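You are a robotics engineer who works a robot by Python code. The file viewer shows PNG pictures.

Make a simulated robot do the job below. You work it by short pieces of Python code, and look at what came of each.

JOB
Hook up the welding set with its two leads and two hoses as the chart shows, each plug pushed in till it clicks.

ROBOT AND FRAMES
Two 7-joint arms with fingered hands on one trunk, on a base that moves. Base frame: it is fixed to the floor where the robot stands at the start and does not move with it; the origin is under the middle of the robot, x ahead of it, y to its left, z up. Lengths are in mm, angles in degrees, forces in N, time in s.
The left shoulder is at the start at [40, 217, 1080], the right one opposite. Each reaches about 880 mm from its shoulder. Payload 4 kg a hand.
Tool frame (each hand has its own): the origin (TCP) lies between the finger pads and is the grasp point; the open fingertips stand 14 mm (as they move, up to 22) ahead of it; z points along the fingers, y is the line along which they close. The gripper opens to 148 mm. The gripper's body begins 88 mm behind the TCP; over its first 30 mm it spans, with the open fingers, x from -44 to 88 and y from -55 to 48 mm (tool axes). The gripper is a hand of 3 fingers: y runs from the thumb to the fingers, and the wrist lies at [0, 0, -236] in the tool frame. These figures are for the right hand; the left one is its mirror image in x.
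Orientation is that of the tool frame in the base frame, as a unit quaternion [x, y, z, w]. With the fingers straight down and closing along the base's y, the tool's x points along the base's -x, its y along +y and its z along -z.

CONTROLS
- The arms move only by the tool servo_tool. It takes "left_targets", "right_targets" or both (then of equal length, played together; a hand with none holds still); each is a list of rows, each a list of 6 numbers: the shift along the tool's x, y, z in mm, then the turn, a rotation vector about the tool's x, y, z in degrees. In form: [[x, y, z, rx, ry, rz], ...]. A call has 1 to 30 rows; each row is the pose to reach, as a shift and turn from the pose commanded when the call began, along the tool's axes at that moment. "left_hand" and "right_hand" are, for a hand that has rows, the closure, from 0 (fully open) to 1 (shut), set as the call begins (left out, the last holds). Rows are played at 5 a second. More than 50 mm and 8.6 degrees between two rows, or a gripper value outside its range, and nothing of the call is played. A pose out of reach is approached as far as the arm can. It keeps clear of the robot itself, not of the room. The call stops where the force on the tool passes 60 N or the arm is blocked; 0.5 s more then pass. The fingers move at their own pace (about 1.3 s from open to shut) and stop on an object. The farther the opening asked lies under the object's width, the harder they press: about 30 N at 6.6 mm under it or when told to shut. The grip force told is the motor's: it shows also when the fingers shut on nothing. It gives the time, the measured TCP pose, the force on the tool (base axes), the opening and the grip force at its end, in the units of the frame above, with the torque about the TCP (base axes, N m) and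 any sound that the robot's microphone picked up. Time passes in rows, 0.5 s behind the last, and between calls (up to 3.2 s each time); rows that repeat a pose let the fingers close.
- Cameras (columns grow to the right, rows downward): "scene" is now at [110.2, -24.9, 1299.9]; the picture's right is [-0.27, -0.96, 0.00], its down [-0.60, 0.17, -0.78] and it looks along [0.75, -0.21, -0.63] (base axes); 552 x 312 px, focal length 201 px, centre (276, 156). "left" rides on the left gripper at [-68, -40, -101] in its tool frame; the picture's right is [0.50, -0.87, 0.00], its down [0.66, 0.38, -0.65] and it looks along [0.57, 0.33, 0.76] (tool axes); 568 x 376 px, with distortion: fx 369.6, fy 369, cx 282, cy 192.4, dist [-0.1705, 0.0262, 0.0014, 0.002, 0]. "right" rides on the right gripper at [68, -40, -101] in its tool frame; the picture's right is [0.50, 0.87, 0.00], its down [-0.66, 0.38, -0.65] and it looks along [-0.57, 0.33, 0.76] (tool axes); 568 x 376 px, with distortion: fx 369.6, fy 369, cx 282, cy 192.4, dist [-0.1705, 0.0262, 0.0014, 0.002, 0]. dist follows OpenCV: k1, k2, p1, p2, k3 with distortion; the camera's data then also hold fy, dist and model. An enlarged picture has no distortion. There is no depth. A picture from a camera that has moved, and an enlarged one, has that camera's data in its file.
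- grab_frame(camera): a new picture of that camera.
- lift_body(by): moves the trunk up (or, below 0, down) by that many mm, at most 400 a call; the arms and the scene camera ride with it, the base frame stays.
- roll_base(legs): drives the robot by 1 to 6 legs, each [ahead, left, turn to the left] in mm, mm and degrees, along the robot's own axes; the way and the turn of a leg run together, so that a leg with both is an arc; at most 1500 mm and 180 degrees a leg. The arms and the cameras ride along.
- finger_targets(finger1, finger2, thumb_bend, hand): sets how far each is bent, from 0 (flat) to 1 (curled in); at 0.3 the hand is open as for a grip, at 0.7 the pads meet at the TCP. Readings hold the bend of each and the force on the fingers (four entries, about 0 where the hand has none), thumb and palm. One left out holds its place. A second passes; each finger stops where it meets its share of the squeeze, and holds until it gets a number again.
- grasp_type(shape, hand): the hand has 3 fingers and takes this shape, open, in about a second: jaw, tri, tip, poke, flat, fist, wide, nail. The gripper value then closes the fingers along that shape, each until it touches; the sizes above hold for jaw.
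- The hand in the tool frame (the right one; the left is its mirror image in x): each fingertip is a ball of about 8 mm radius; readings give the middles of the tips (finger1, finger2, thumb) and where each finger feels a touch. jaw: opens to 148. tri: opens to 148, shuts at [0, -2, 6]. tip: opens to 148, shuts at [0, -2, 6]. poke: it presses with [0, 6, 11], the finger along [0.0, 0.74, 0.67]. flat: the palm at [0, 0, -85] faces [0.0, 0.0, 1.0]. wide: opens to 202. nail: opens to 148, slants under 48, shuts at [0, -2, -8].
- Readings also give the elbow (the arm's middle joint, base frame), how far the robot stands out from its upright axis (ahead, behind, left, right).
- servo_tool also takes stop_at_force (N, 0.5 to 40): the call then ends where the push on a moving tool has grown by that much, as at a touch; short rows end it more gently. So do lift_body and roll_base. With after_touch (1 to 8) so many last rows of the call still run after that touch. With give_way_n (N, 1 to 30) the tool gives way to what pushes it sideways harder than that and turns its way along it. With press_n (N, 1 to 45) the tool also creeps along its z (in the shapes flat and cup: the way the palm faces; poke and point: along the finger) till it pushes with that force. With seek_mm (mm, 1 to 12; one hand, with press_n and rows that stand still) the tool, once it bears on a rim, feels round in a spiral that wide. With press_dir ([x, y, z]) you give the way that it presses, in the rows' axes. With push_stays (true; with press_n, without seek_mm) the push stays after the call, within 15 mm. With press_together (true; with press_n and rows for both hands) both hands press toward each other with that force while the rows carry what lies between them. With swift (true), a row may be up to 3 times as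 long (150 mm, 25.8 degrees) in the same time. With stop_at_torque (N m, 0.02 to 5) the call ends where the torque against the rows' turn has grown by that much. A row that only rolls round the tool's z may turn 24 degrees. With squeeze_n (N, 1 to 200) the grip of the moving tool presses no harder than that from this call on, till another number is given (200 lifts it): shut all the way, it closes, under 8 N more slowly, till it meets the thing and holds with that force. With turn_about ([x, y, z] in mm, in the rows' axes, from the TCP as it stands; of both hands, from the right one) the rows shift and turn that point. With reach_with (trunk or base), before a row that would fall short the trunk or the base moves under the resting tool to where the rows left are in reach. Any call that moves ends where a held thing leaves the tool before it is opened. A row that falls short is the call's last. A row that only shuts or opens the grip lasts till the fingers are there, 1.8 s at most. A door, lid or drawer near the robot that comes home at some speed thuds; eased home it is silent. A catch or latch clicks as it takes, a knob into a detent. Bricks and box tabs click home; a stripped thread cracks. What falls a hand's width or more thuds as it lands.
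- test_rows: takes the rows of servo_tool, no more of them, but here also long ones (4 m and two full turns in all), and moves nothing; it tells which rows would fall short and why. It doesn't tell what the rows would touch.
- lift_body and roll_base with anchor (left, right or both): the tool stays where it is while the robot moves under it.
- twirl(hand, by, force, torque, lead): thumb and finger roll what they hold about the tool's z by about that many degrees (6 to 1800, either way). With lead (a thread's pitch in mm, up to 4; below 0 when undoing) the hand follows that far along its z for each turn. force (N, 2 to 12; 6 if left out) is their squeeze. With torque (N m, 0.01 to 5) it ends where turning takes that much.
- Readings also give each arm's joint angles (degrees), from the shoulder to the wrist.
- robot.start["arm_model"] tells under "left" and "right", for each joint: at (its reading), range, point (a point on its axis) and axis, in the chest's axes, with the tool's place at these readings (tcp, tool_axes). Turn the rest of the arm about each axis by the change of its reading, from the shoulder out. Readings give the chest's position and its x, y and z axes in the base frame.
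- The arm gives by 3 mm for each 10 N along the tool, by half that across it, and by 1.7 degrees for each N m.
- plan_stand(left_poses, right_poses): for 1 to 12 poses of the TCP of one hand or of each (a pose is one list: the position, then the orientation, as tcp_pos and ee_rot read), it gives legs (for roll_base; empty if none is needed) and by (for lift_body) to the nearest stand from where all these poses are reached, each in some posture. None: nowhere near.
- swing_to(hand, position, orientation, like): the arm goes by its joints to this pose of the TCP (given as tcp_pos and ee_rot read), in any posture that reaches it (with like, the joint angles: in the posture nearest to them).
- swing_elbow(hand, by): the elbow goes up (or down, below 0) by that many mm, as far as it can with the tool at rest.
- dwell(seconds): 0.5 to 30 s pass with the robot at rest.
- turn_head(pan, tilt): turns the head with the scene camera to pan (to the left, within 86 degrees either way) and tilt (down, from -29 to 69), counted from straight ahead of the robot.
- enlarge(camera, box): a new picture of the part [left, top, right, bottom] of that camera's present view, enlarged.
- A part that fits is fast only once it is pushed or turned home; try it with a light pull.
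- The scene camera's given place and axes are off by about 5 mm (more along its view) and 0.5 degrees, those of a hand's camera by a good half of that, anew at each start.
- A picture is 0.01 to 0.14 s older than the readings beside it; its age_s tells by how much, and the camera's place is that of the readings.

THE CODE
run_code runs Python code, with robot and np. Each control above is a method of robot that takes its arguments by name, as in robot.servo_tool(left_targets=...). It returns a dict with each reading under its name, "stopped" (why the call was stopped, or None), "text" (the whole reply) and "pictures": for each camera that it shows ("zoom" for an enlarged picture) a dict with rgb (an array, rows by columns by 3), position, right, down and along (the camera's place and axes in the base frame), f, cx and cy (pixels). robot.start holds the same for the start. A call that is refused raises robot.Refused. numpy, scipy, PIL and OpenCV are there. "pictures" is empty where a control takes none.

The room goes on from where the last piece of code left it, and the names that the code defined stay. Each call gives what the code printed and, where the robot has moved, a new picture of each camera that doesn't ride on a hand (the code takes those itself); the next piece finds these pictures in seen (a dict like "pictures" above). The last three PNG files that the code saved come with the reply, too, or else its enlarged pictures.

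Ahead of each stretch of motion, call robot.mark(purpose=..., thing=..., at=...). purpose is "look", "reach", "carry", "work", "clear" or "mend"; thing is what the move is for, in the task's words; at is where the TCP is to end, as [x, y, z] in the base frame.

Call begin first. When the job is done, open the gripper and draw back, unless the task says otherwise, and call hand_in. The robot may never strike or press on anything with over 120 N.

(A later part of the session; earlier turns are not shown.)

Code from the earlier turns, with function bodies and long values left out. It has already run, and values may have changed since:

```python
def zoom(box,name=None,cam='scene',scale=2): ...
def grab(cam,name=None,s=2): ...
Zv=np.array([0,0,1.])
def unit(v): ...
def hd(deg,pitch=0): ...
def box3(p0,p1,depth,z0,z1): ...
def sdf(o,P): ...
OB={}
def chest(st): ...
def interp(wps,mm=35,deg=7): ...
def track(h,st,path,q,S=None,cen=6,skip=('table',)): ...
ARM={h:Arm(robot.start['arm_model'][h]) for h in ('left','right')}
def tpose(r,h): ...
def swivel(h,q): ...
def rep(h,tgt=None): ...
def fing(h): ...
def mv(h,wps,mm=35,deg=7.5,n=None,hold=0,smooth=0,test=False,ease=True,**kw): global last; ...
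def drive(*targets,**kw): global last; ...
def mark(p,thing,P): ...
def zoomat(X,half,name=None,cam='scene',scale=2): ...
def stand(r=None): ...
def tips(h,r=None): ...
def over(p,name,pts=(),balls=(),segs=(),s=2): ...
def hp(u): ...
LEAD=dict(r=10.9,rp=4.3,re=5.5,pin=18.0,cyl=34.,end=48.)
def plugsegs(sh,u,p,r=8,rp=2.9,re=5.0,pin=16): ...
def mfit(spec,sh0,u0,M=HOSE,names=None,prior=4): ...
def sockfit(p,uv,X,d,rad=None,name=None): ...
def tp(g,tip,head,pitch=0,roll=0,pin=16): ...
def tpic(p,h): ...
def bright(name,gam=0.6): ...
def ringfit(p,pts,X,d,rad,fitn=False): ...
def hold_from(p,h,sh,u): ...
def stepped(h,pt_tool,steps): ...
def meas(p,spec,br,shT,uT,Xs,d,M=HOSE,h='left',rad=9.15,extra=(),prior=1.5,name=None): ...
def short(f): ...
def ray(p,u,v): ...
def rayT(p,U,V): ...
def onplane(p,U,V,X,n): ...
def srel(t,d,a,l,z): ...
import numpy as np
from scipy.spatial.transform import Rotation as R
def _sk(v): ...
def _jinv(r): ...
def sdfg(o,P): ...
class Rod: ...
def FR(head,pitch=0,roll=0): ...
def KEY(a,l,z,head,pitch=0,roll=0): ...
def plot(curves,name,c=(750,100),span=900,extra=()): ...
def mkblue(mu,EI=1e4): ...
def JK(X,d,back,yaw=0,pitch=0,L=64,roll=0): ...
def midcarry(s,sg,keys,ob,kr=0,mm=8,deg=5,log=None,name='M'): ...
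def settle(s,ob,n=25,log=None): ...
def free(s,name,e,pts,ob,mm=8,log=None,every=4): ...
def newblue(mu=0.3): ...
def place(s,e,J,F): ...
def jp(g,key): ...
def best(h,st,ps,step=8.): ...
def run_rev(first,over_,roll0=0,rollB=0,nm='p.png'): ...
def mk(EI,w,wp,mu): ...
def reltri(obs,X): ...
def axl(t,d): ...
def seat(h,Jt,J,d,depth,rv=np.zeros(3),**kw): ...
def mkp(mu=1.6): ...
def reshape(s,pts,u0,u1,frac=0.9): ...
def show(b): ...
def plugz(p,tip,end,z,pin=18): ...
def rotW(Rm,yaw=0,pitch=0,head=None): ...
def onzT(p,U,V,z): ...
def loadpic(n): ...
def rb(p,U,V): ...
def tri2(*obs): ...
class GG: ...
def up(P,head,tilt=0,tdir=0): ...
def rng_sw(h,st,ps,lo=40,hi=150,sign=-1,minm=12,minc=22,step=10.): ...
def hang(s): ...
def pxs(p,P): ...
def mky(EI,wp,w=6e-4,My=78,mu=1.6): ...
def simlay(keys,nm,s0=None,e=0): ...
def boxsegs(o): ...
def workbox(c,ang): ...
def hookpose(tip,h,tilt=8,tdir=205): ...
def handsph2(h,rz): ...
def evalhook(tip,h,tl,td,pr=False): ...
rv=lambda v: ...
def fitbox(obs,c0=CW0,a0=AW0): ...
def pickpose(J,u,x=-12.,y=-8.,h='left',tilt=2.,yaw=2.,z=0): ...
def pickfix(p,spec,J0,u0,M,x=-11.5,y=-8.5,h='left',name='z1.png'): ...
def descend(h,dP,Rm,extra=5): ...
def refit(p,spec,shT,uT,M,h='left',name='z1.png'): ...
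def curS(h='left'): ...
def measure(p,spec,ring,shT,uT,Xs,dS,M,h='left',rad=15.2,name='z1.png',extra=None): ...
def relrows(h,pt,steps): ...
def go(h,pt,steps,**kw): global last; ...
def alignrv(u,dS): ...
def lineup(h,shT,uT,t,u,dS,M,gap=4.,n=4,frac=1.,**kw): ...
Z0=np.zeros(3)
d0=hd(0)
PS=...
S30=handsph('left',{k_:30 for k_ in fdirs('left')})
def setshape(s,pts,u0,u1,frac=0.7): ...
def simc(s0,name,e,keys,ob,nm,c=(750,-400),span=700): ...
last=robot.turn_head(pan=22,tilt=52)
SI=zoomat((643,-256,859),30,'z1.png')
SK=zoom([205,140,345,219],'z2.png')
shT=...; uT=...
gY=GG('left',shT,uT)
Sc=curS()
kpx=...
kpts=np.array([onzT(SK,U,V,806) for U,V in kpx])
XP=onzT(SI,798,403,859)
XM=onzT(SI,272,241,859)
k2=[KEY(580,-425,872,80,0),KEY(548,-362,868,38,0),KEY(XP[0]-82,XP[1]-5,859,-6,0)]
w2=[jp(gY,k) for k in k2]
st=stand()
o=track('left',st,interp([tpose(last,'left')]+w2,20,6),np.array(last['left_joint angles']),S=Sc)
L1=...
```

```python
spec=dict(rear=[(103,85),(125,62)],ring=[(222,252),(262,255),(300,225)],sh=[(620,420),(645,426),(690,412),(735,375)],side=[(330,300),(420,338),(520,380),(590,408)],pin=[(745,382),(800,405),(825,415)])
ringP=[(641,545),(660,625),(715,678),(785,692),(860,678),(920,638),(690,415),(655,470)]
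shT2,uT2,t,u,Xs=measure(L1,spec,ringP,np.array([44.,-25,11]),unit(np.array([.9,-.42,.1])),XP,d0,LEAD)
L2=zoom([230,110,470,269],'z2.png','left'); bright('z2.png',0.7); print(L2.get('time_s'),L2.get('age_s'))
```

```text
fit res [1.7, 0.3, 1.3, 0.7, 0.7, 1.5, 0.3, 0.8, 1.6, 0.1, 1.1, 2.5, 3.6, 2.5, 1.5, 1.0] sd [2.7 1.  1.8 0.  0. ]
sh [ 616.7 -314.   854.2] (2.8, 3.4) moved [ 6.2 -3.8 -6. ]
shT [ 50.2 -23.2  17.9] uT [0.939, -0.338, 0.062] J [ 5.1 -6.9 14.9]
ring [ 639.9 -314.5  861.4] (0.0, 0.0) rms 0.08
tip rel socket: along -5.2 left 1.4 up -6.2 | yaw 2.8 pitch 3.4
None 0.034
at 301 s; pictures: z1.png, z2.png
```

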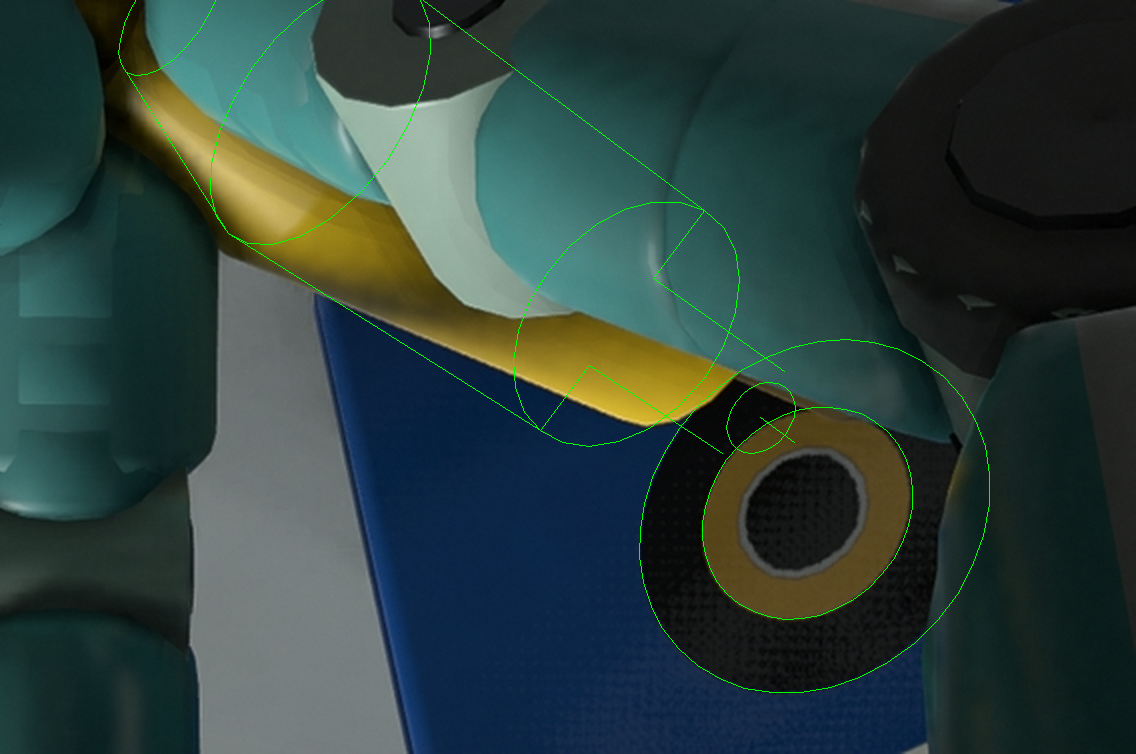

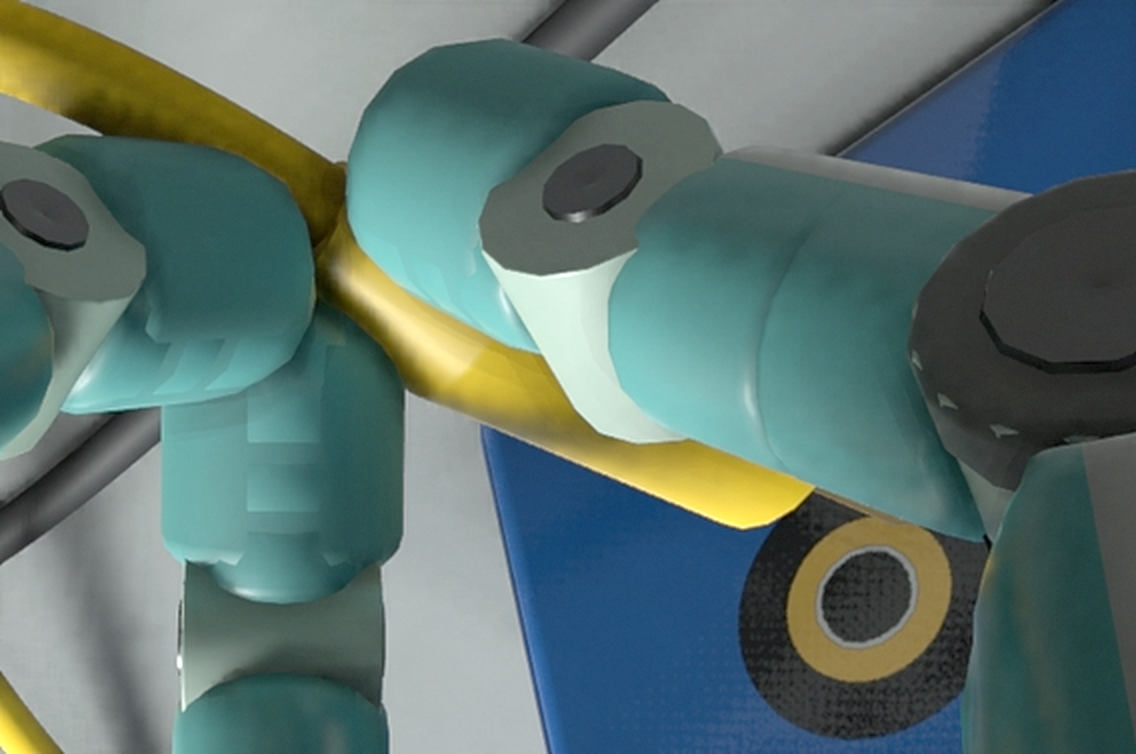

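```python
P0,R0=tpose(last,'left'); h0=hp(R0[:,0]); print(h0)
def yawed(Rm,dh): return R.from_euler('z',dh,degrees=True).as_matrix()@Rm
wps=[(np.array([553,-365,850.]),yawed(R0,28)),(np.array([590,-430,840.]),yawed(R0,58)),(np.array([660,-462,832.]),yawed(R0,76)),(np.array([668,-462,824.]),yawed(R0,76))]
mark('mend','yellow work lead plug',wps[-1][0])
mv('left',wps,mm=16,deg=6,smooth=6); fing('left')
L1=zoom([230,110,470,269],'z1.png','left'); SW5=zoomat((660,-440,810),45,'z2.png')
```

```text
(342.9, 7.4)
left stop None t 304.7 P [ 670.  -461.7  824.4] F [-0.3 -0.2 -0.1] T [-0. -0.  0.] q [  62.    2.  -74.   68.   92. -118.   70.] sw 64 elbow [ 497. -256. 1068.] err [2.  0.3 0.4] 0.48
  >> left_touch: [-, -, [2.2, -12.2, 9.6]]
  >> left joints allow a turn about the tool's z of: [240.0, -100.0]
  >> stops so far: 1
left tips [[-2.0, 2.4, 3.1], [8.0, 4.4, 4.3], [-0.3, -13.0, 4.1]] bend [0.73, 0.7, 0.66] ff [0.1, 0.0, 0.1, 0.0, 7.4, 0.1] w 10.7 gf 21.4
at 305 s; pictures: scene, z1.png, z2.png
```

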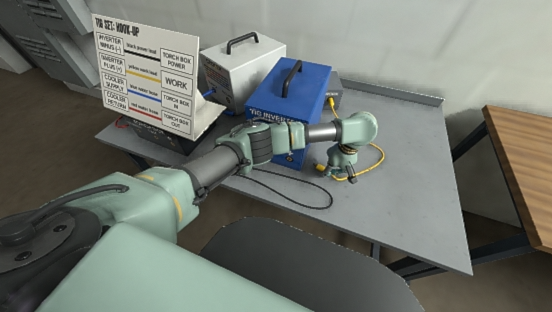

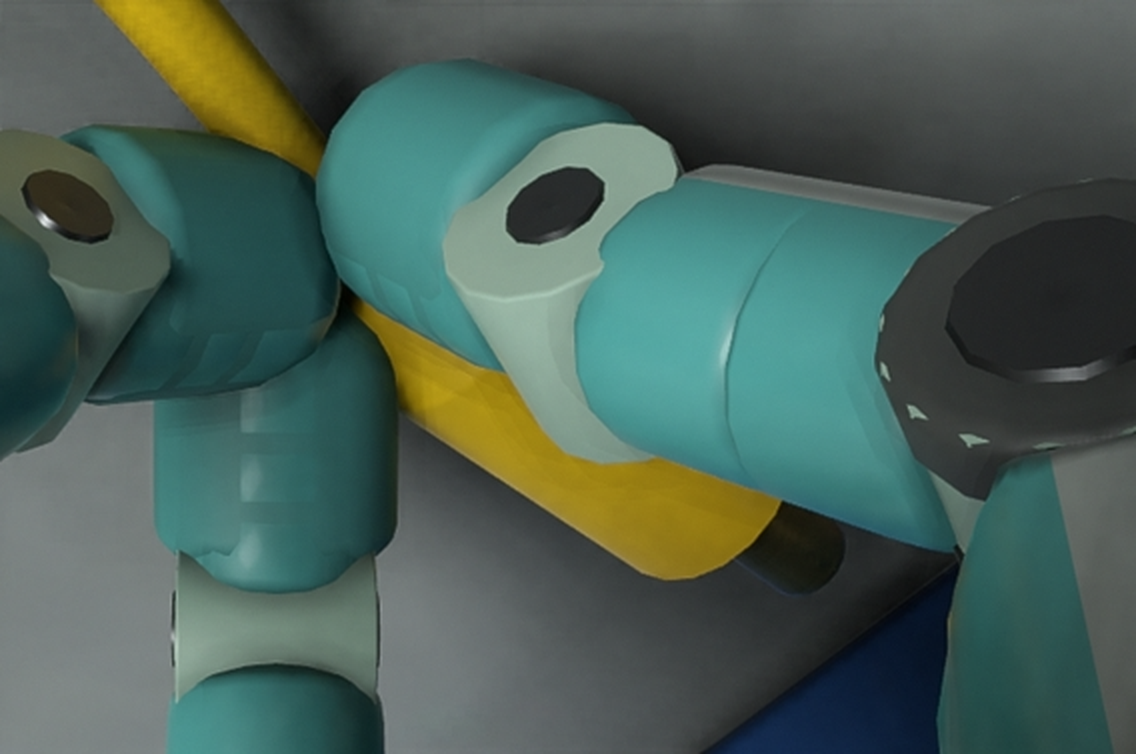

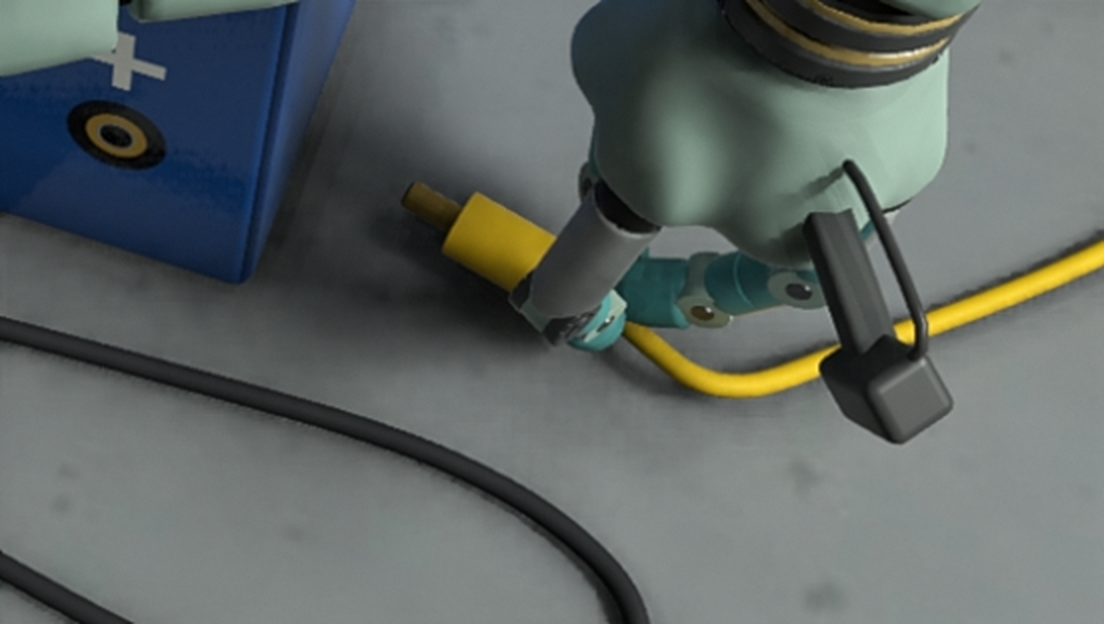

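```python
go('left',Z0,[(-Zv*k,Z0) for k in (2,4,6,8)],stop_at_force=2.5)
P0,R0=tpose(last,'left')
Rt=up((0,0,0),72,3,252)[1]; w=R.from_matrix(Rt@R0.T).as_rotvec(degrees=True)
go('left',Z0,[(Z0,Z0),(Zv*2,Z0),(Zv*8+hd(78)*2,w*.2),(Zv*17+hd(78)*6,w*.6),(Zv*22+hd(78)*9,w),(Zv*22+hd(78)*9,w)],left_hand=0.70)
L1=zoom([200,60,470,239],'z1.png','left'); SW5=zoomat((660,-440,810),45,'z2.png')
```

```text
left stop stopped in row 4 (left hand): the force on the tool changed by as much as was asked; the commanded pose now lies on the row's line, as far along as the tool got t 306.2 P [ 668.1 -462.9  819. ] F [ 0.1 -0.4  0. ] T [-0.  0.  0.] q [  62.    2.  -74.   68.   91. -117.   70.] sw 63 elbow [ 493. -253. 1064.] 
  >> left_touch: [-, -, [3.6, -12.0, 10.2]]
  >> left joints allow a turn about the tool's z of: [240.0, -100.0]
  >> stops so far: 1
  >> stopped in row 4 (left hand): the force on the tool changed by as much as was asked; the commanded pose now lies on the row's line, as far along as the tool got
left tips [[-2.0, 2.4, 3.1], [8.0, 4.4, 4.3], [-0.3, -13.0, 4.1]] bend [0.73, 0.7, 0.66] ff [0.0, 0.1, 0.0, 0.1, 7.3, 0.0] w 10.4 gf 23.7
left stop None t 308.4 P [ 670.2 -454.1  841.3] F [0.8 0.4 0.6] T [ 0.  0. -0.] q [  64.    4.  -72.   69.   97. -118.   82.] sw 64 elbow [ 501. -234. 1072.] 
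  >> left joints allow a turn about the tool's z of: [250.0, -90.0]
  >> stops so far: 1
left tips [[-26.5, 15.3, 5.5], [26.6, 14.9, 6.4], [-0.2, -29.8, 6.0]] bend [0.58, 0.58, 0.58] ff [0.0, 0.1, 0.0, 0.1, 0.0, 0.0] w 44.6 gf 0.0
at 308 s; pictures: scene, z1.png, z2.png
```

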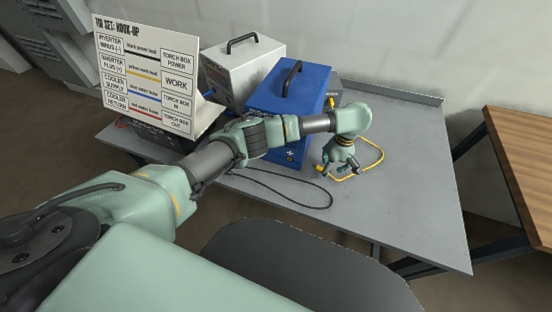

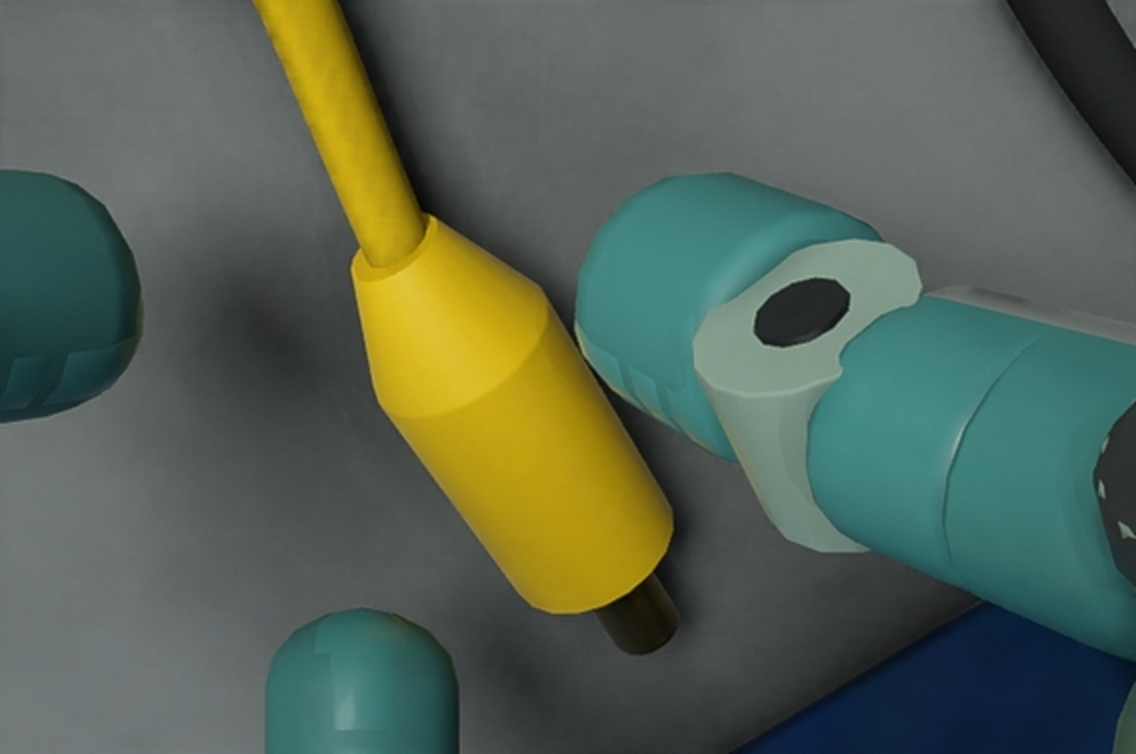

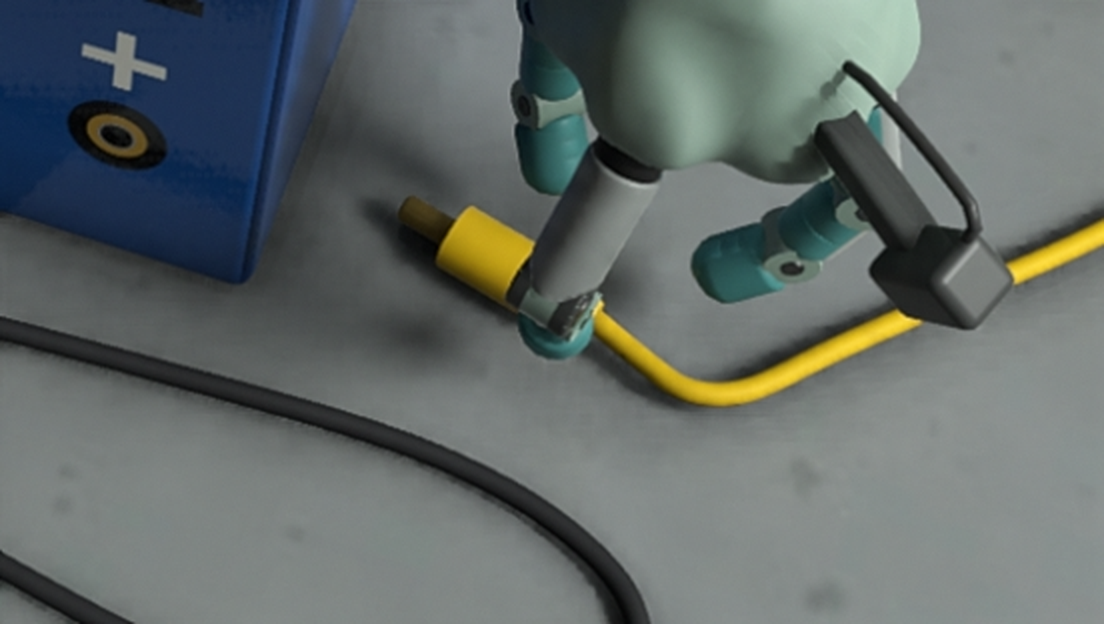

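```python
dP,Rm,J,u=pickfix(L1,dict(rear=[(352,268),(368,281),(400,268),(428,242),(436,220)],ring=[(380,402),(415,418),(460,408),(520,365),(546,315),(542,290)],sh=[(532,604),(560,613),(595,608),(635,588),(667,550),(673,515)],side=[(420,455),(470,522),(515,583),(580,350),(620,420),(655,482)],pin=[(597,613),(617,644),(657,575),(676,610)],tiprim=[(642,655),(670,641)]),np.array([668,-460,812.]),hd(72),LEAD,x=-14,y=-8.5,name='z3.png')
descend('left',dP,Rm)
last=robot.servo_tool(left_targets=[[0,0,0,0,0,0]]*9,left_hand=1.0,squeeze_n=30)
rep('left'); fing('left')
L1=zoom([230,110,470,269],'z1.png','left')
```

```text
fit res [0.1, 0.0, 0.2, 0.2, 0.0, 0.1, 0.1, 0.2, 0.1, 0.1, 0.1, 0.1, 0.0, 0.0, 0.1, 0.1, 0.1, 0.2, 0.2, 0.2, 0.1, 0.1, 0.3, 0.1, 0.2, 0.4, 0.0, 0.1, 0.0] sd [0.5 0.8 0.8 0.  0. ]
sh [ 679.3 -408.3  812.4] (73.8, 1.0) moved [-3.5  6.1  0.4]
junction [ 665.9 -454.4  811.6] tool [-3.2 -6.1 31.2] move [  6.4  11.  -24.4] turn 1.4
left stop stopped in row 7 (left hand): the arm was blocked (forearm on something outside); the commanded pose is now the measured one t 310.9 P [ 682.4 -455.4  852.9] F [ 0.5  0.3 -0.3] T [0. 0. 0.] q [  65.    4.  -71.   69.   97. -117.   79.] sw 63 elbow [ 503. -233. 1082.] err [  5.8 -12.3  41. ] 2.05
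  >> left joints allow a turn about the tool's z of: [250.0, -90.0]
  >> the left forearm leant on something, up to 80 N
  >> hardest press of base, trunk or arm so far: 79 N
  >> stops so far: 2
  >> stopped in row 7 (left hand): the arm was blocked (forearm on something outside); the commanded pose is now the measured one
[array([ 688.3, -485.3,  847. ]), array([ 705.4, -435. ,  847.8]), array([ 654.4, -445.6,  846. ])]
left stop None t 315.0 P [ 682.8 -455.4  854.4] F [-0.2  0.2  0.6] T [-0.  0.  0.] q [  65.    5.  -71.   69.   97. -117.   79.] sw 63 elbow [ 506. -235. 1080.] 
  >> left_mean force: [0.11, -0.09, 0.02]
  >> right_mean force: [0.13, 0.08, -0.04]
  >> left joints allow a turn about the tool's z of: [250.0, -90.0]
  >> hardest press of base, trunk or arm so far: 79 N
  >> stops so far: 2
left tips [[-5.0, 4.1, 4.9], [4.2, 3.7, 6.8], [-0.6, -4.2, 6.2]] bend [0.71, 0.7, 0.7] ff [0.1, 0.0, 0.1, 0.0, 0.1, 0.0] w 0.1 gf 30.2
at 315 s; hardest press of base, trunk or arm so far: 79 N; pictures: scene, z3.png, z1.png
```

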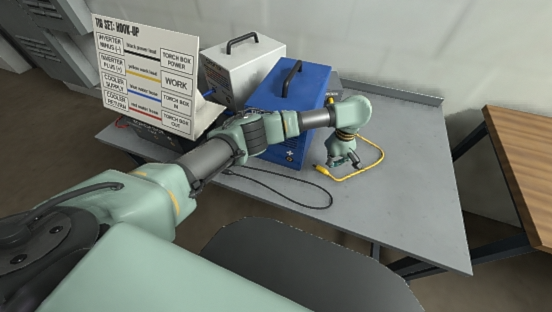

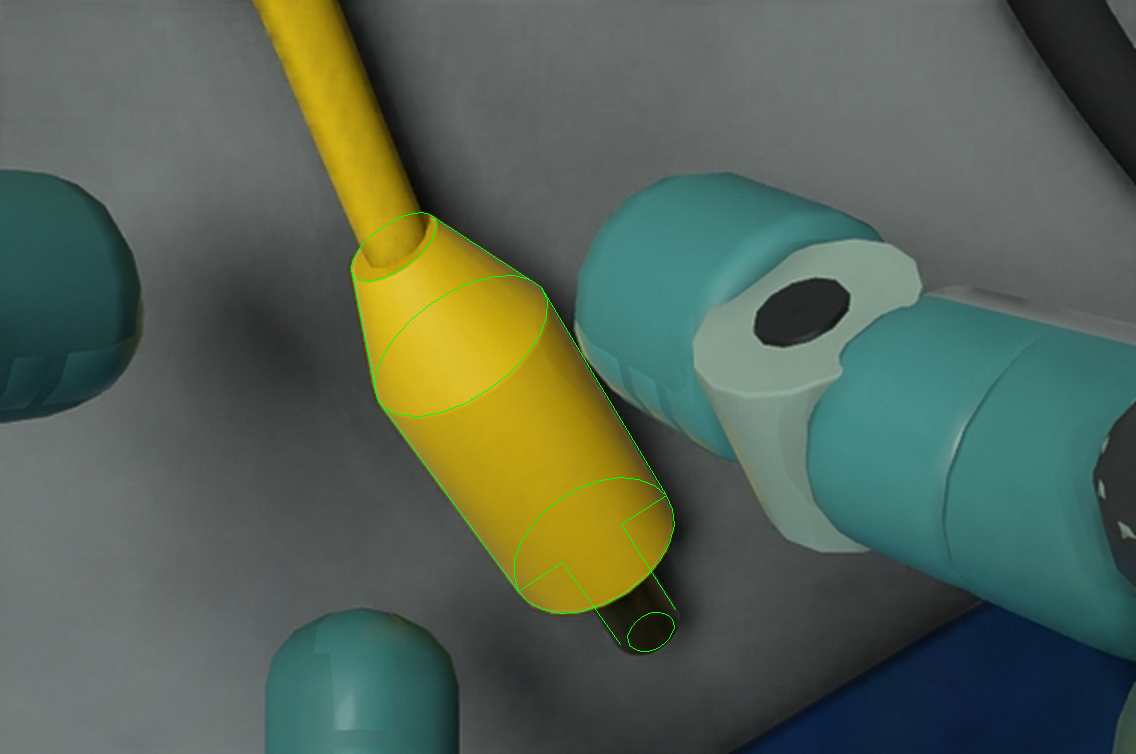

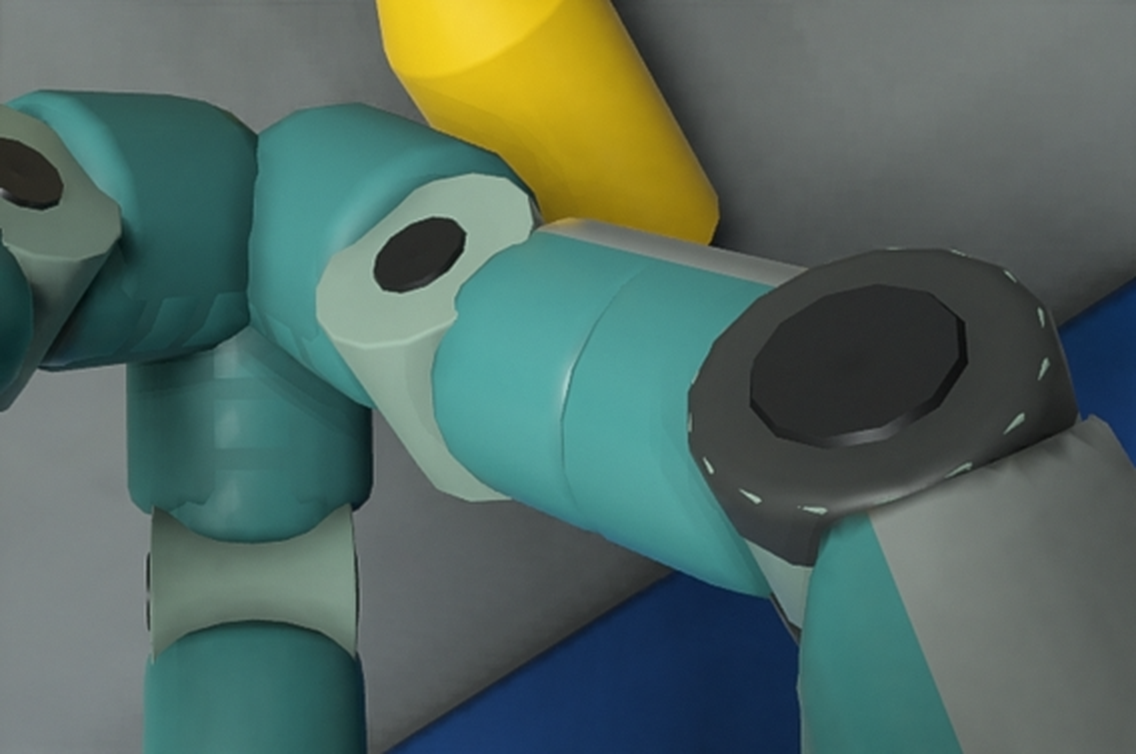

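```python
SI2=zoomat((643,-300,859),30,'z1.png'); SW5=zoomat((660,-440,810),45,'z2.png')
st=stand(); q=np.array(last['left_joint angles']); print(st)
psY=pickpose(J,u,x=-14,y=-8.5,z=817)
for z in (853,841,830,817):
    ps=(np.r_[psY[0][:2],z],psY[1]); print(z,[(x[0],x[3]) for x in rng_sw('left',st,ps,lo=60,hi=130,minm=0,minc=-50,step=5.)][::2],[(x[0],x[2]) for x in rng_sw('left',st,ps,lo=60,hi=130,minm=0,minc=-50)][-5:])
ps=(np.array([668.1,-462.9,819.]),yawed(up((0,0,0),59,7.4,239)[1],0)); print('earlier',[(x[0],x[3]) for x in rng_sw('left',st,ps,lo=63,hi=64,minm=0,minc=-50)])
print(ARM['left'].pt.round(0))
```

```text
(np.float64(125.65169592104253), np.float64(-449.1983569374662), np.float64(-0.39393900278349747), np.float64(1227.7))
853 [(60, 6), (70, 9), (80, 14), (90, 21), (100, 29), (110, 36), (120, 40), (130, 44)] [(90, 29), (100, 28), (110, 27), (120, 24), (130, 15)]
841 [(60, 1), (70, 3), (80, 7), (90, 12), (100, 20), (110, 28), (120, 33), (130, 37)] [(90, 29), (100, 28), (110, 26), (120, 24), (130, 15)]
830 [(60, -2), (70, -2), (80, 0), (90, 5), (100, 12), (110, 19), (120, 27), (130, 31)] [(90, 28), (100, 28), (110, 26), (120, 23), (130, 14)]
817 [(60, -4), (70, -6), (80, -5), (90, -2), (100, 4), (110, 10), (120, 18), (130, 26)] [(90, 28), (100, 27), (110, 25), (120, 23), (130, 14)]
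earlier [(63, 29)]
[[ 36. 147.   1.]
 [ 36. 217.   1.]
 [109. 248.  76.]
 [291. 293. 252.]
 [361. 247. 296.]
 [479. 110. 348.]
 [480. 110. 292.]]
at 315 s; hardest press of base, trunk or arm so far: 79 N; pictures: z1.png, z2.png
```

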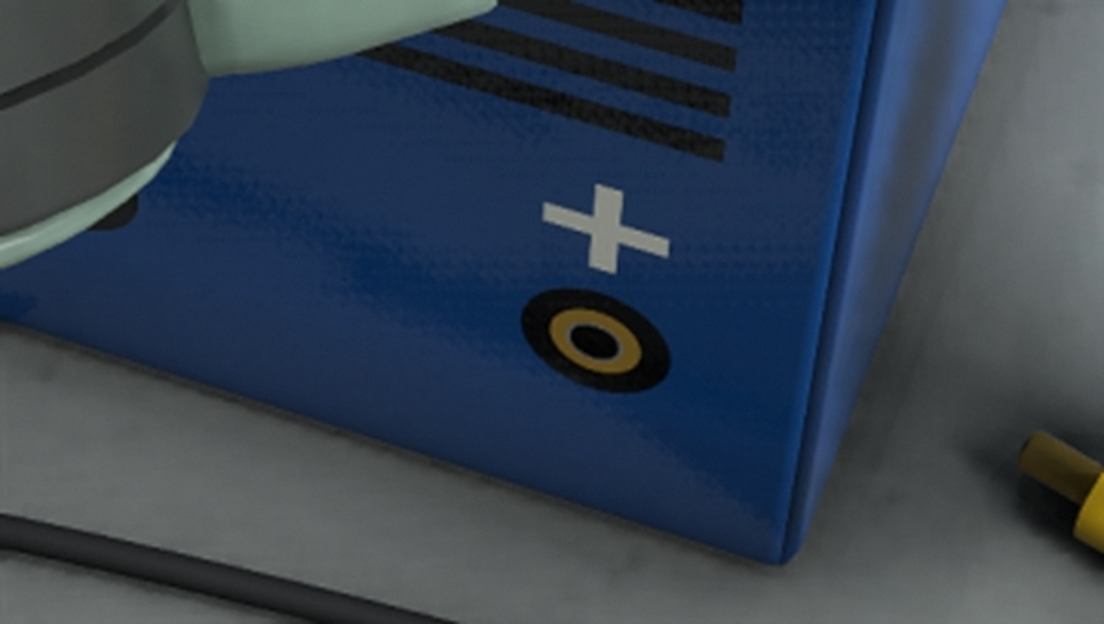

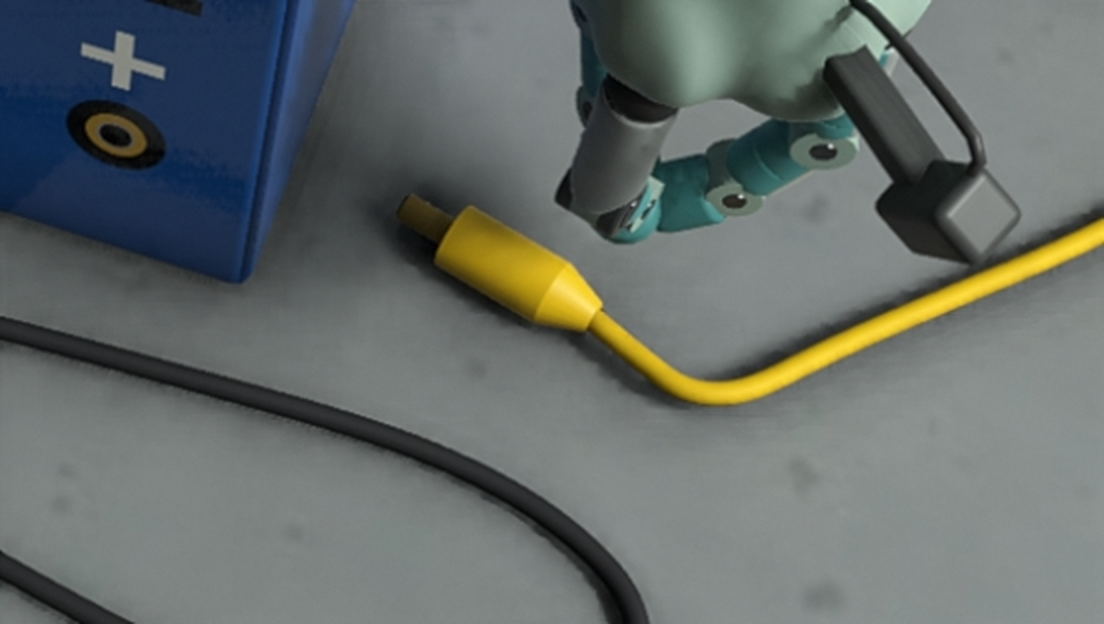

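```python
OB['inverter']=box3((640,-354),(640,-156),316.5,802,1050)
def armsph(h,q,st):
    c,Rc=chest(st); p,Rm,pts,axs=ARM[h].fk(q); W=c+pts@Rc.T; S=[]
    for t in np.linspace(0,1,7): S.append([*(W[1]*(1-t)+W[3]*t),62 if t in (0,1) else 55])
    for t in np.linspace(0,1,7)[1:]: S.append([*(W[3]*(1-t)+W[5]*t),50 if t>.8 else 45])
    ua=unit(W[2]-W[1]); S+=[[*(W[1]+ua*k),50] for k in (120,190,260,320)]
    for t in np.linspace(-.25,.8,8): S.append([*(W[4]*(1-t)+W[5]*t),50 if t<.15 else 42])
    return np.array(S),W
def check(h,wps,S=None,st=None,q=None,start=None,pr=True,skip=('table',)):
    st=st or stand(); q=np.array(last[h+'_joint angles']) if q is None else q
    o=track(h,st,interp([start or tpose(last,h)]+list(wps),15,5),q,S=curS(h) if S is None else S,skip=skip,cen=0)
    if pr: print('check',{k:v for k,v in o.items() if k!='q'},o['q'][-1].round(0),'sw',round(swivel(h,o['q'][-1])))
    o['ok']=o['err']<1 and o['arm'][0]>15 and o['marg']>4; return o
psY=pickpose(J,u,x=-14,y=-8.5,z=817,tilt=3)
gY=GG('left',np.array([35.,-14,7]),np.array([0.97,-0.22,0.08]))
for nm,ps in [('now',tpose(last,'left')),('pick',psY),('plus35',gY.pose(XP,d0,-35)),('plus45',gY.pose(XP,d0,-45)),('pickK',PS['pickK']),('minus',gY.pose(XM,d0,0))]:
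    print(nm,[(x[0],x[2],x[3]) for x in rng_sw('left',st,ps,lo=0,hi=140,minm=0,minc=-50,step=10.)])
```

```text
now [(0, 6, 40), (10, 10, 32), (20, 14, 22), (30, 18, 14), (40, 21, 6), (50, 24, 1), (60, 26, 1), (70, 28, 6), (80, 28, 13), (90, 28, 21), (100, 27, 31), (110, 26, 39), (120, 23, 45), (130, 15, 49), (140, 7, 53)]
pick [(0, 7, 34), (10, 11, 28), (20, 15, 20), (30, 18, 11), (40, 21, 3), (50, 24, -4), (60, 26, -10), (70, 27, -13), (80, 28, -12), (90, 27, -7), (100, 27, 1), (110, 25, 10), (120, 23, 18), (130, 14, 25), (140, 5, 31)]
plus35 [(80, 3, 34), (90, 21, 33), (100, 34, 34), (110, 30, 38), (120, 21, 42), (130, 13, 46), (140, 5, 50)]
plus45 [(90, 2, 35), (100, 20, 34), (110, 26, 38), (120, 20, 46), (130, 12, 55), (140, 4, 65)]
pickK [(30, 6, 24), (40, 18, 24), (50, 29, 24), (60, 40, 24), (70, 41, 24), (80, 41, 24), (90, 41, 24), (100, 41, 24), (110, 33, 24), (120, 18, 24), (130, 5, 24)]
minus [(40, 6, 25), (50, 22, 25), (60, 35, 24), (70, 37, 24), (80, 37, 24), (90, 37, 24), (100, 37, 24), (110, 30, 24), (120, 17, 24), (130, 6, 24)]
at 315 s; hardest press of base, trunk or arm so far: 79 N; pictures: none, as the robot has not moved
```

```python
x=[x for x in rng_sw('left',st,tpose(last,'left'),lo=122,hi=122,minm=0,minc=-50)][0]; x0=[x for x in rng_sw('left',st,tpose(last,'left'),lo=63,hi=63,minm=0,minc=-50)][0]
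dz=armsph('left',x[1],st)[1][3][2]-armsph('left',x0[1],st)[1][3][2]; print(dz)
mark('mend','yellow work lead plug',psY[0])
last=robot.swing_elbow(hand='left',by=float(round(dz))); rep('left')
hov=(psY[0]+Zv*24,psY[1]); o=check('left',[hov,psY],S=S30)
```

```text
140.71135893988503
left stop None t 317.1 P [ 682.8 -455.7  854.4] F [-0.1  0.1 -0.8] T [-0. -0. -0.] q [  93.    1. -124.   69.  123.  -70.   65.] sw 122 elbow [ 533. -254. 1227.] 
  >> hardest press of base, trunk or arm so far: 79 N
  >> stops so far: 2
check {'err': 0.2, 'arm': (18.8, 'inverter', 10, 3), 'hand': (44.3, 'inverter', 11, 1), 'marg': 21} [  88.   -1. -126.   64.  122.  -70.   63.] sw 122
at 317 s; hardest press of base, trunk or arm so far: 79 N; pictures: scene
```

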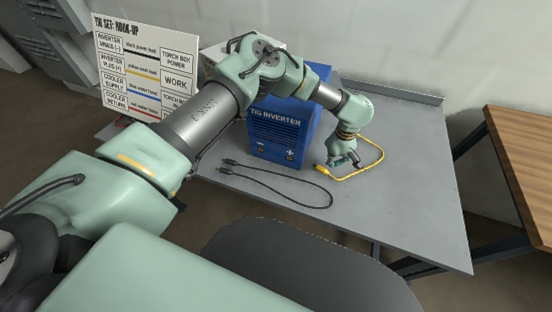

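```python
mv('left',[(hov[0]+Zv*6,hov[1]),hov],mm=6,deg=3,left_hand=0.70,hold=1); fing('left')
L1=zoom([200,60,470,239],'z1.png','left'); over(L1,'z1.png',segs=plugsegs(J+u*48,u,L1,10.5,4.15,5,18))
o=check('left',[psY],S=S30)
```

```text
left stop None t 318.4 P [ 677.7 -443.4  842. ] F [ 0.1 -0.1  0.1] T [ 0. -0.  0.] q [  92.    1. -125.   69.  123.  -71.   65.] sw 122 elbow [ 532. -252. 1219.] err [-0.6  0.3  1. ] 0.49
  >> left joints allow a turn about the tool's z of: [250.0, -120.0]
  >> hardest press of base, trunk or arm so far: 79 N
  >> stops so far: 2
left tips [[-26.3, 15.5, 6.1], [26.4, 14.8, 6.1], [0.2, -30.7, 4.8]] bend [0.58, 0.58, 0.58] ff [0.0, 0.1, 0.1, 0.0, 0.0, 0.0] w 44.3 gf 0.0
check {'err': 0.2, 'arm': (18.6, 'inverter', 10, 1), 'hand': (44.1, 'inverter', 11, 0), 'marg': 21} [  88.   -0. -126.   64.  122.  -70.   63.] sw 122
at 318 s; hardest press of base, trunk or arm so far: 79 N; pictures: scene, z1.png
```

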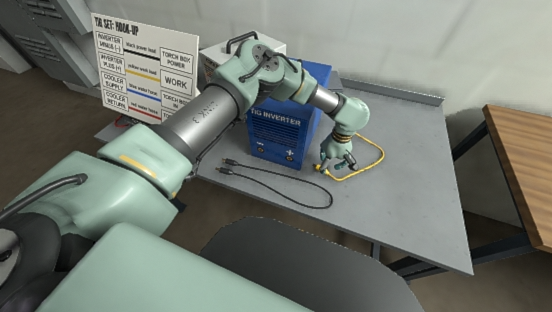

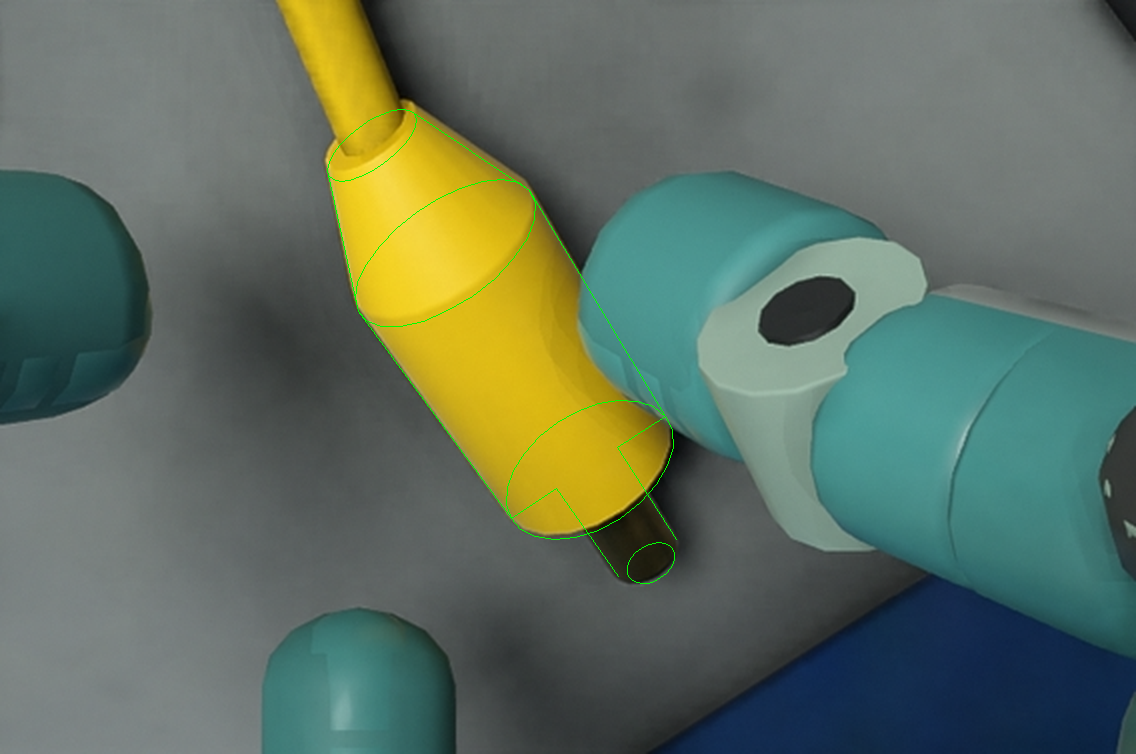

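```python
def pinch(h,dP,Rm,extra=5):
    global last
    descend(h,dP,Rm,extra)
    zt=min(t[2] for t in tips(h))
    if last['stopped'] and 'force on the tool changed' in last['stopped'] and zt<813.5:
        last=robot.servo_tool(**{h+'_targets':[[0,0,0,0,0,0]]*8,h+'_hand':1.0},squeeze_n=30); rep(h); fing(h); return True
    print('NOT CLOSED',zt); fing(h); return False
P_,R_=tpic(L1,'left'); ps=(J-psY[1]@np.array([-14,-8.5,7]),psY[1]); dP=ps[0]-P_; print(dP)
ok=pinch('left',dP,psY[1])
L1=zoom([230,110,470,269],'z1.png','left')
```

```text
[ -0.8   1.2 -23.2]
left stop stopped in row 6 (left hand): the force on the tool changed by as much as was asked; the commanded pose now lies on the row's line, as far along as the tool got t 320.4 P [ 677.2 -441.9  815.6] F [-0.3 -0.6  0.6] T [-0.  0.  0.] q [  88.    0. -126.   66.  121.  -70.   64.] sw 122 elbow [ 532. -257. 1198.] err [0.3 0.3 1.8] 0.18
  >> left_touch: [[-27.8, 10.6, 14.6], -, -]
  >> left joints allow a turn about the tool's z of: [240.0, -120.0]
  >> hardest press of base, trunk or arm so far: 79 N
  >> stops so far: 2
  >> stopped in row 6 (left hand): the force on the tool changed by as much as was asked; the commanded pose now lies on the row's line, as far along as the tool got
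[array([ 683.8, -471.4,  808. ]), array([ 699.6, -421.2,  810.9]), array([ 648.2, -431.9,  811. ])]
left stop None t 322.9 P [ 676.6 -440.5  815.6] F [0.2 0.5 0.2] T [0. 0. 0.] q [  88.    0. -126.   66.  122.  -70.   65.] sw 122 elbow [ 532. -257. 1198.] 
  >> left_mean force: [-0.15, -0.04, 0.15]
  >> left_touch: [[-1.0, 1.1, 1.7], [5.6, 3.5, 1.6], [1.0, -17.8, 4.8]]
  >> right_mean force: [-0.06, 0.05, 0.16]
  >> left joints allow a turn about the tool's z of: [240.0, -120.0]
  >> hardest press of base, trunk or arm so far: 79 N
  >> stops so far: 2
left tips [[-4.2, 6.2, 2.5], [7.7, 6.6, 0.5], [0.6, -22.9, 5.1]] bend [0.72, 0.71, 0.61] ff [24.6, 21.1, 0.0, 0.1, 29.9, 0.0] w 24.0 gf 30.2
at 323 s; hardest press of base, trunk or arm so far: 79 N; pictures: scene, z1.png
```

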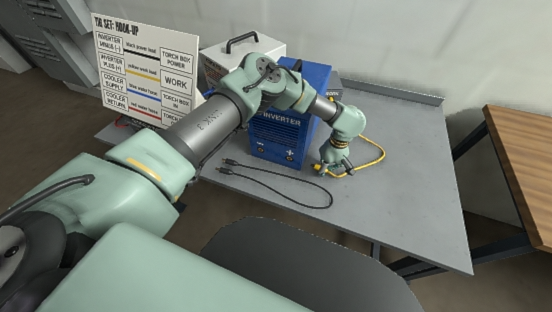

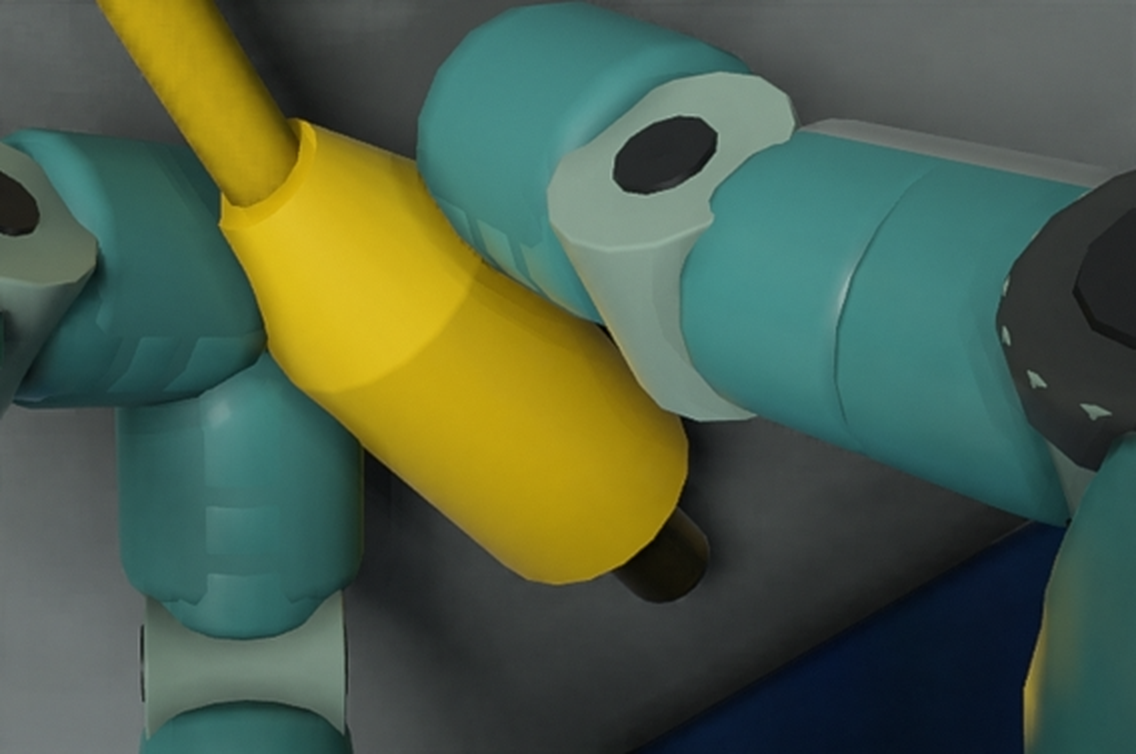

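```python
shT,uT=refit(L1,dict(rear=[(220,220),(245,229),(285,200),(310,160),(315,130),(300,119)],ring=[(300,388),(335,393),(390,372),(440,330),(475,275)],sh=[(525,577),(560,584),(610,572),(655,540),(682,490),(687,440)],side=[(370,455),(430,503),(490,550),(620,350),(650,392)],pin=[(615,571),(640,594),(680,510),(702,535)],tiprim=[(663,602),(698,585)]),np.array([37,-12,8.]),np.array([.97,-.15,.14]),LEAD)
gY=GG('left',shT,uT); Sc=curS(); XP=np.array([640,-312.,860])
for roll in (0,-20,-30,-40):
    ps=gY.pose(XP,d0,roll); W=ps[0]+Sc[:,:3]@ps[1].T; dd=sdf(OB['inverter'],W)-Sc[:,3]; print(roll,dd.min().round(1),dd.argmin(),[(x[0],x[2],x[3]) for x in rng_sw('left',st,ps,lo=60,hi=130,minm=0,minc=0)])
for rl in (0,25):
    k2=[KEY(664,-460,840,78,0),KEY(640,-460,872,76,0),KEY(580,-420,872,62,0,rl*.3),KEY(548,-358,868,30,0,rl*.7),KEY(XP[0]-82,XP[1]-4,860,-5,0,rl)]; w2=[jp(gY,k) for k in k2]
    o=check('left',w2)
```

```text
fit res [0.4, 0.1, 0.2, 0.2, 0.1, 0.0, 0.0, 0.2, 0.1, 0.1, 0.1, 0.1, 0.1, 0.0, 0.2, 0.1, 0.1, 0.2, 0.1, 0.2, 0.1, 0.6, 0.1, 0.1, 0.3, 0.1, 0.1, 0.0] sd [0.4 0.8 0.7 0.  0. ]
sh [ 678.8 -402.4  812.2] (80.5, -4.0) moved [0.6 0.9 0.2]
shT [ 38.  -11.7   7.9] uT [0.981, -0.146, 0.128] J [-9.1 -4.7  1.7]
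0 -1.3 11 [(60, 35, 34), (70, 36, 34), (80, 36, 34), (90, 36, 34), (100, 36, 34), (110, 30, 34), (120, 20, 34), (130, 10, 34)]
-20 0.2 11 [(70, 16, 37), (80, 30, 37), (90, 42, 37), (100, 40, 37), (110, 30, 37), (120, 21, 37), (130, 13, 37)]
-30 3.3 11 [(80, 13, 40), (90, 28, 40), (100, 37, 41), (110, 30, 43), (120, 21, 46), (130, 13, 50)]
-40 5.8 11 [(90, 12, 41), (100, 27, 41), (110, 29, 45), (120, 20, 51), (130, 12, 60)]
check {'err': 0.3, 'arm': (28.6, 'inverter', 10, 0), 'hand': (28.8, 'inverter', 11, 14), 'marg': 18} [  98.   27. -128.  116.   89.  -64.    9.] sw 120
check {'err': 0.3, 'arm': (28.6, 'inverter', 10, 0), 'hand': (30.3, 'inverter', 11, 15), 'marg': 17} [  96.    9. -130.  108.  105.  -90.   24.] sw 124
at 323 s; hardest press of base, trunk or arm so far: 79 N; pictures: z1.png
```

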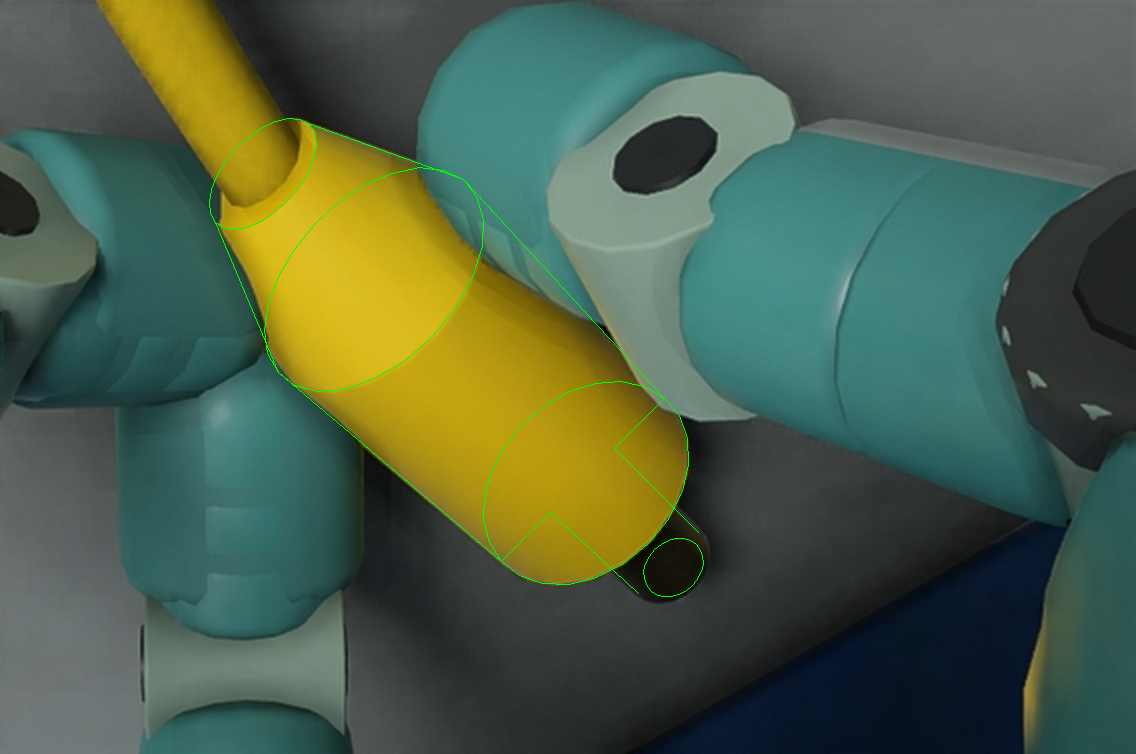

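```python
mark('carry','yellow work lead plug to INVERTER PLUS',w2[-1][0])
mv('left',w2,mm=15,deg=5.5,smooth=6,hold=1); fing('left')
L1=zoom([280,170,450,283],'z1.png','left'); bright('z1.png',0.7); SW5=zoomat(XP-d0*35,26,'z2.png')
```

```text
left stop None t 328.3 P [ 563.9 -324.2  861.2] F [1.9 0.3 0. ] T [ 0.  -0.   0.1] q [  96.   11. -127.  110.  105.  -94.   26.] sw 121 elbow [ 531. -192. 1244.] err [-1.5 -0.9  1.1] 0.39
  >> left_touch: [[-0.4, -0.8, 1.5], [8.6, 0.0, 3.4], [3.5, -20.4, 5.8]]
  >> left joints allow a turn about the tool's z of: [220.0, -150.0]
  >> hardest press of base, trunk or arm so far: 79 N
  >> stops so far: 2
left tips [[-1.3, 2.7, 1.4], [10.0, 4.6, 2.6], [1.1, -23.7, 5.3]] bend [0.73, 0.7, 0.6] ff [23.3, 20.7, 0.0, 0.0, 33.4, 0.1] w 23.5 gf 29.9
at 328 s; hardest press of base, trunk or arm so far: 79 N; pictures: scene, z1.png, z2.png
```

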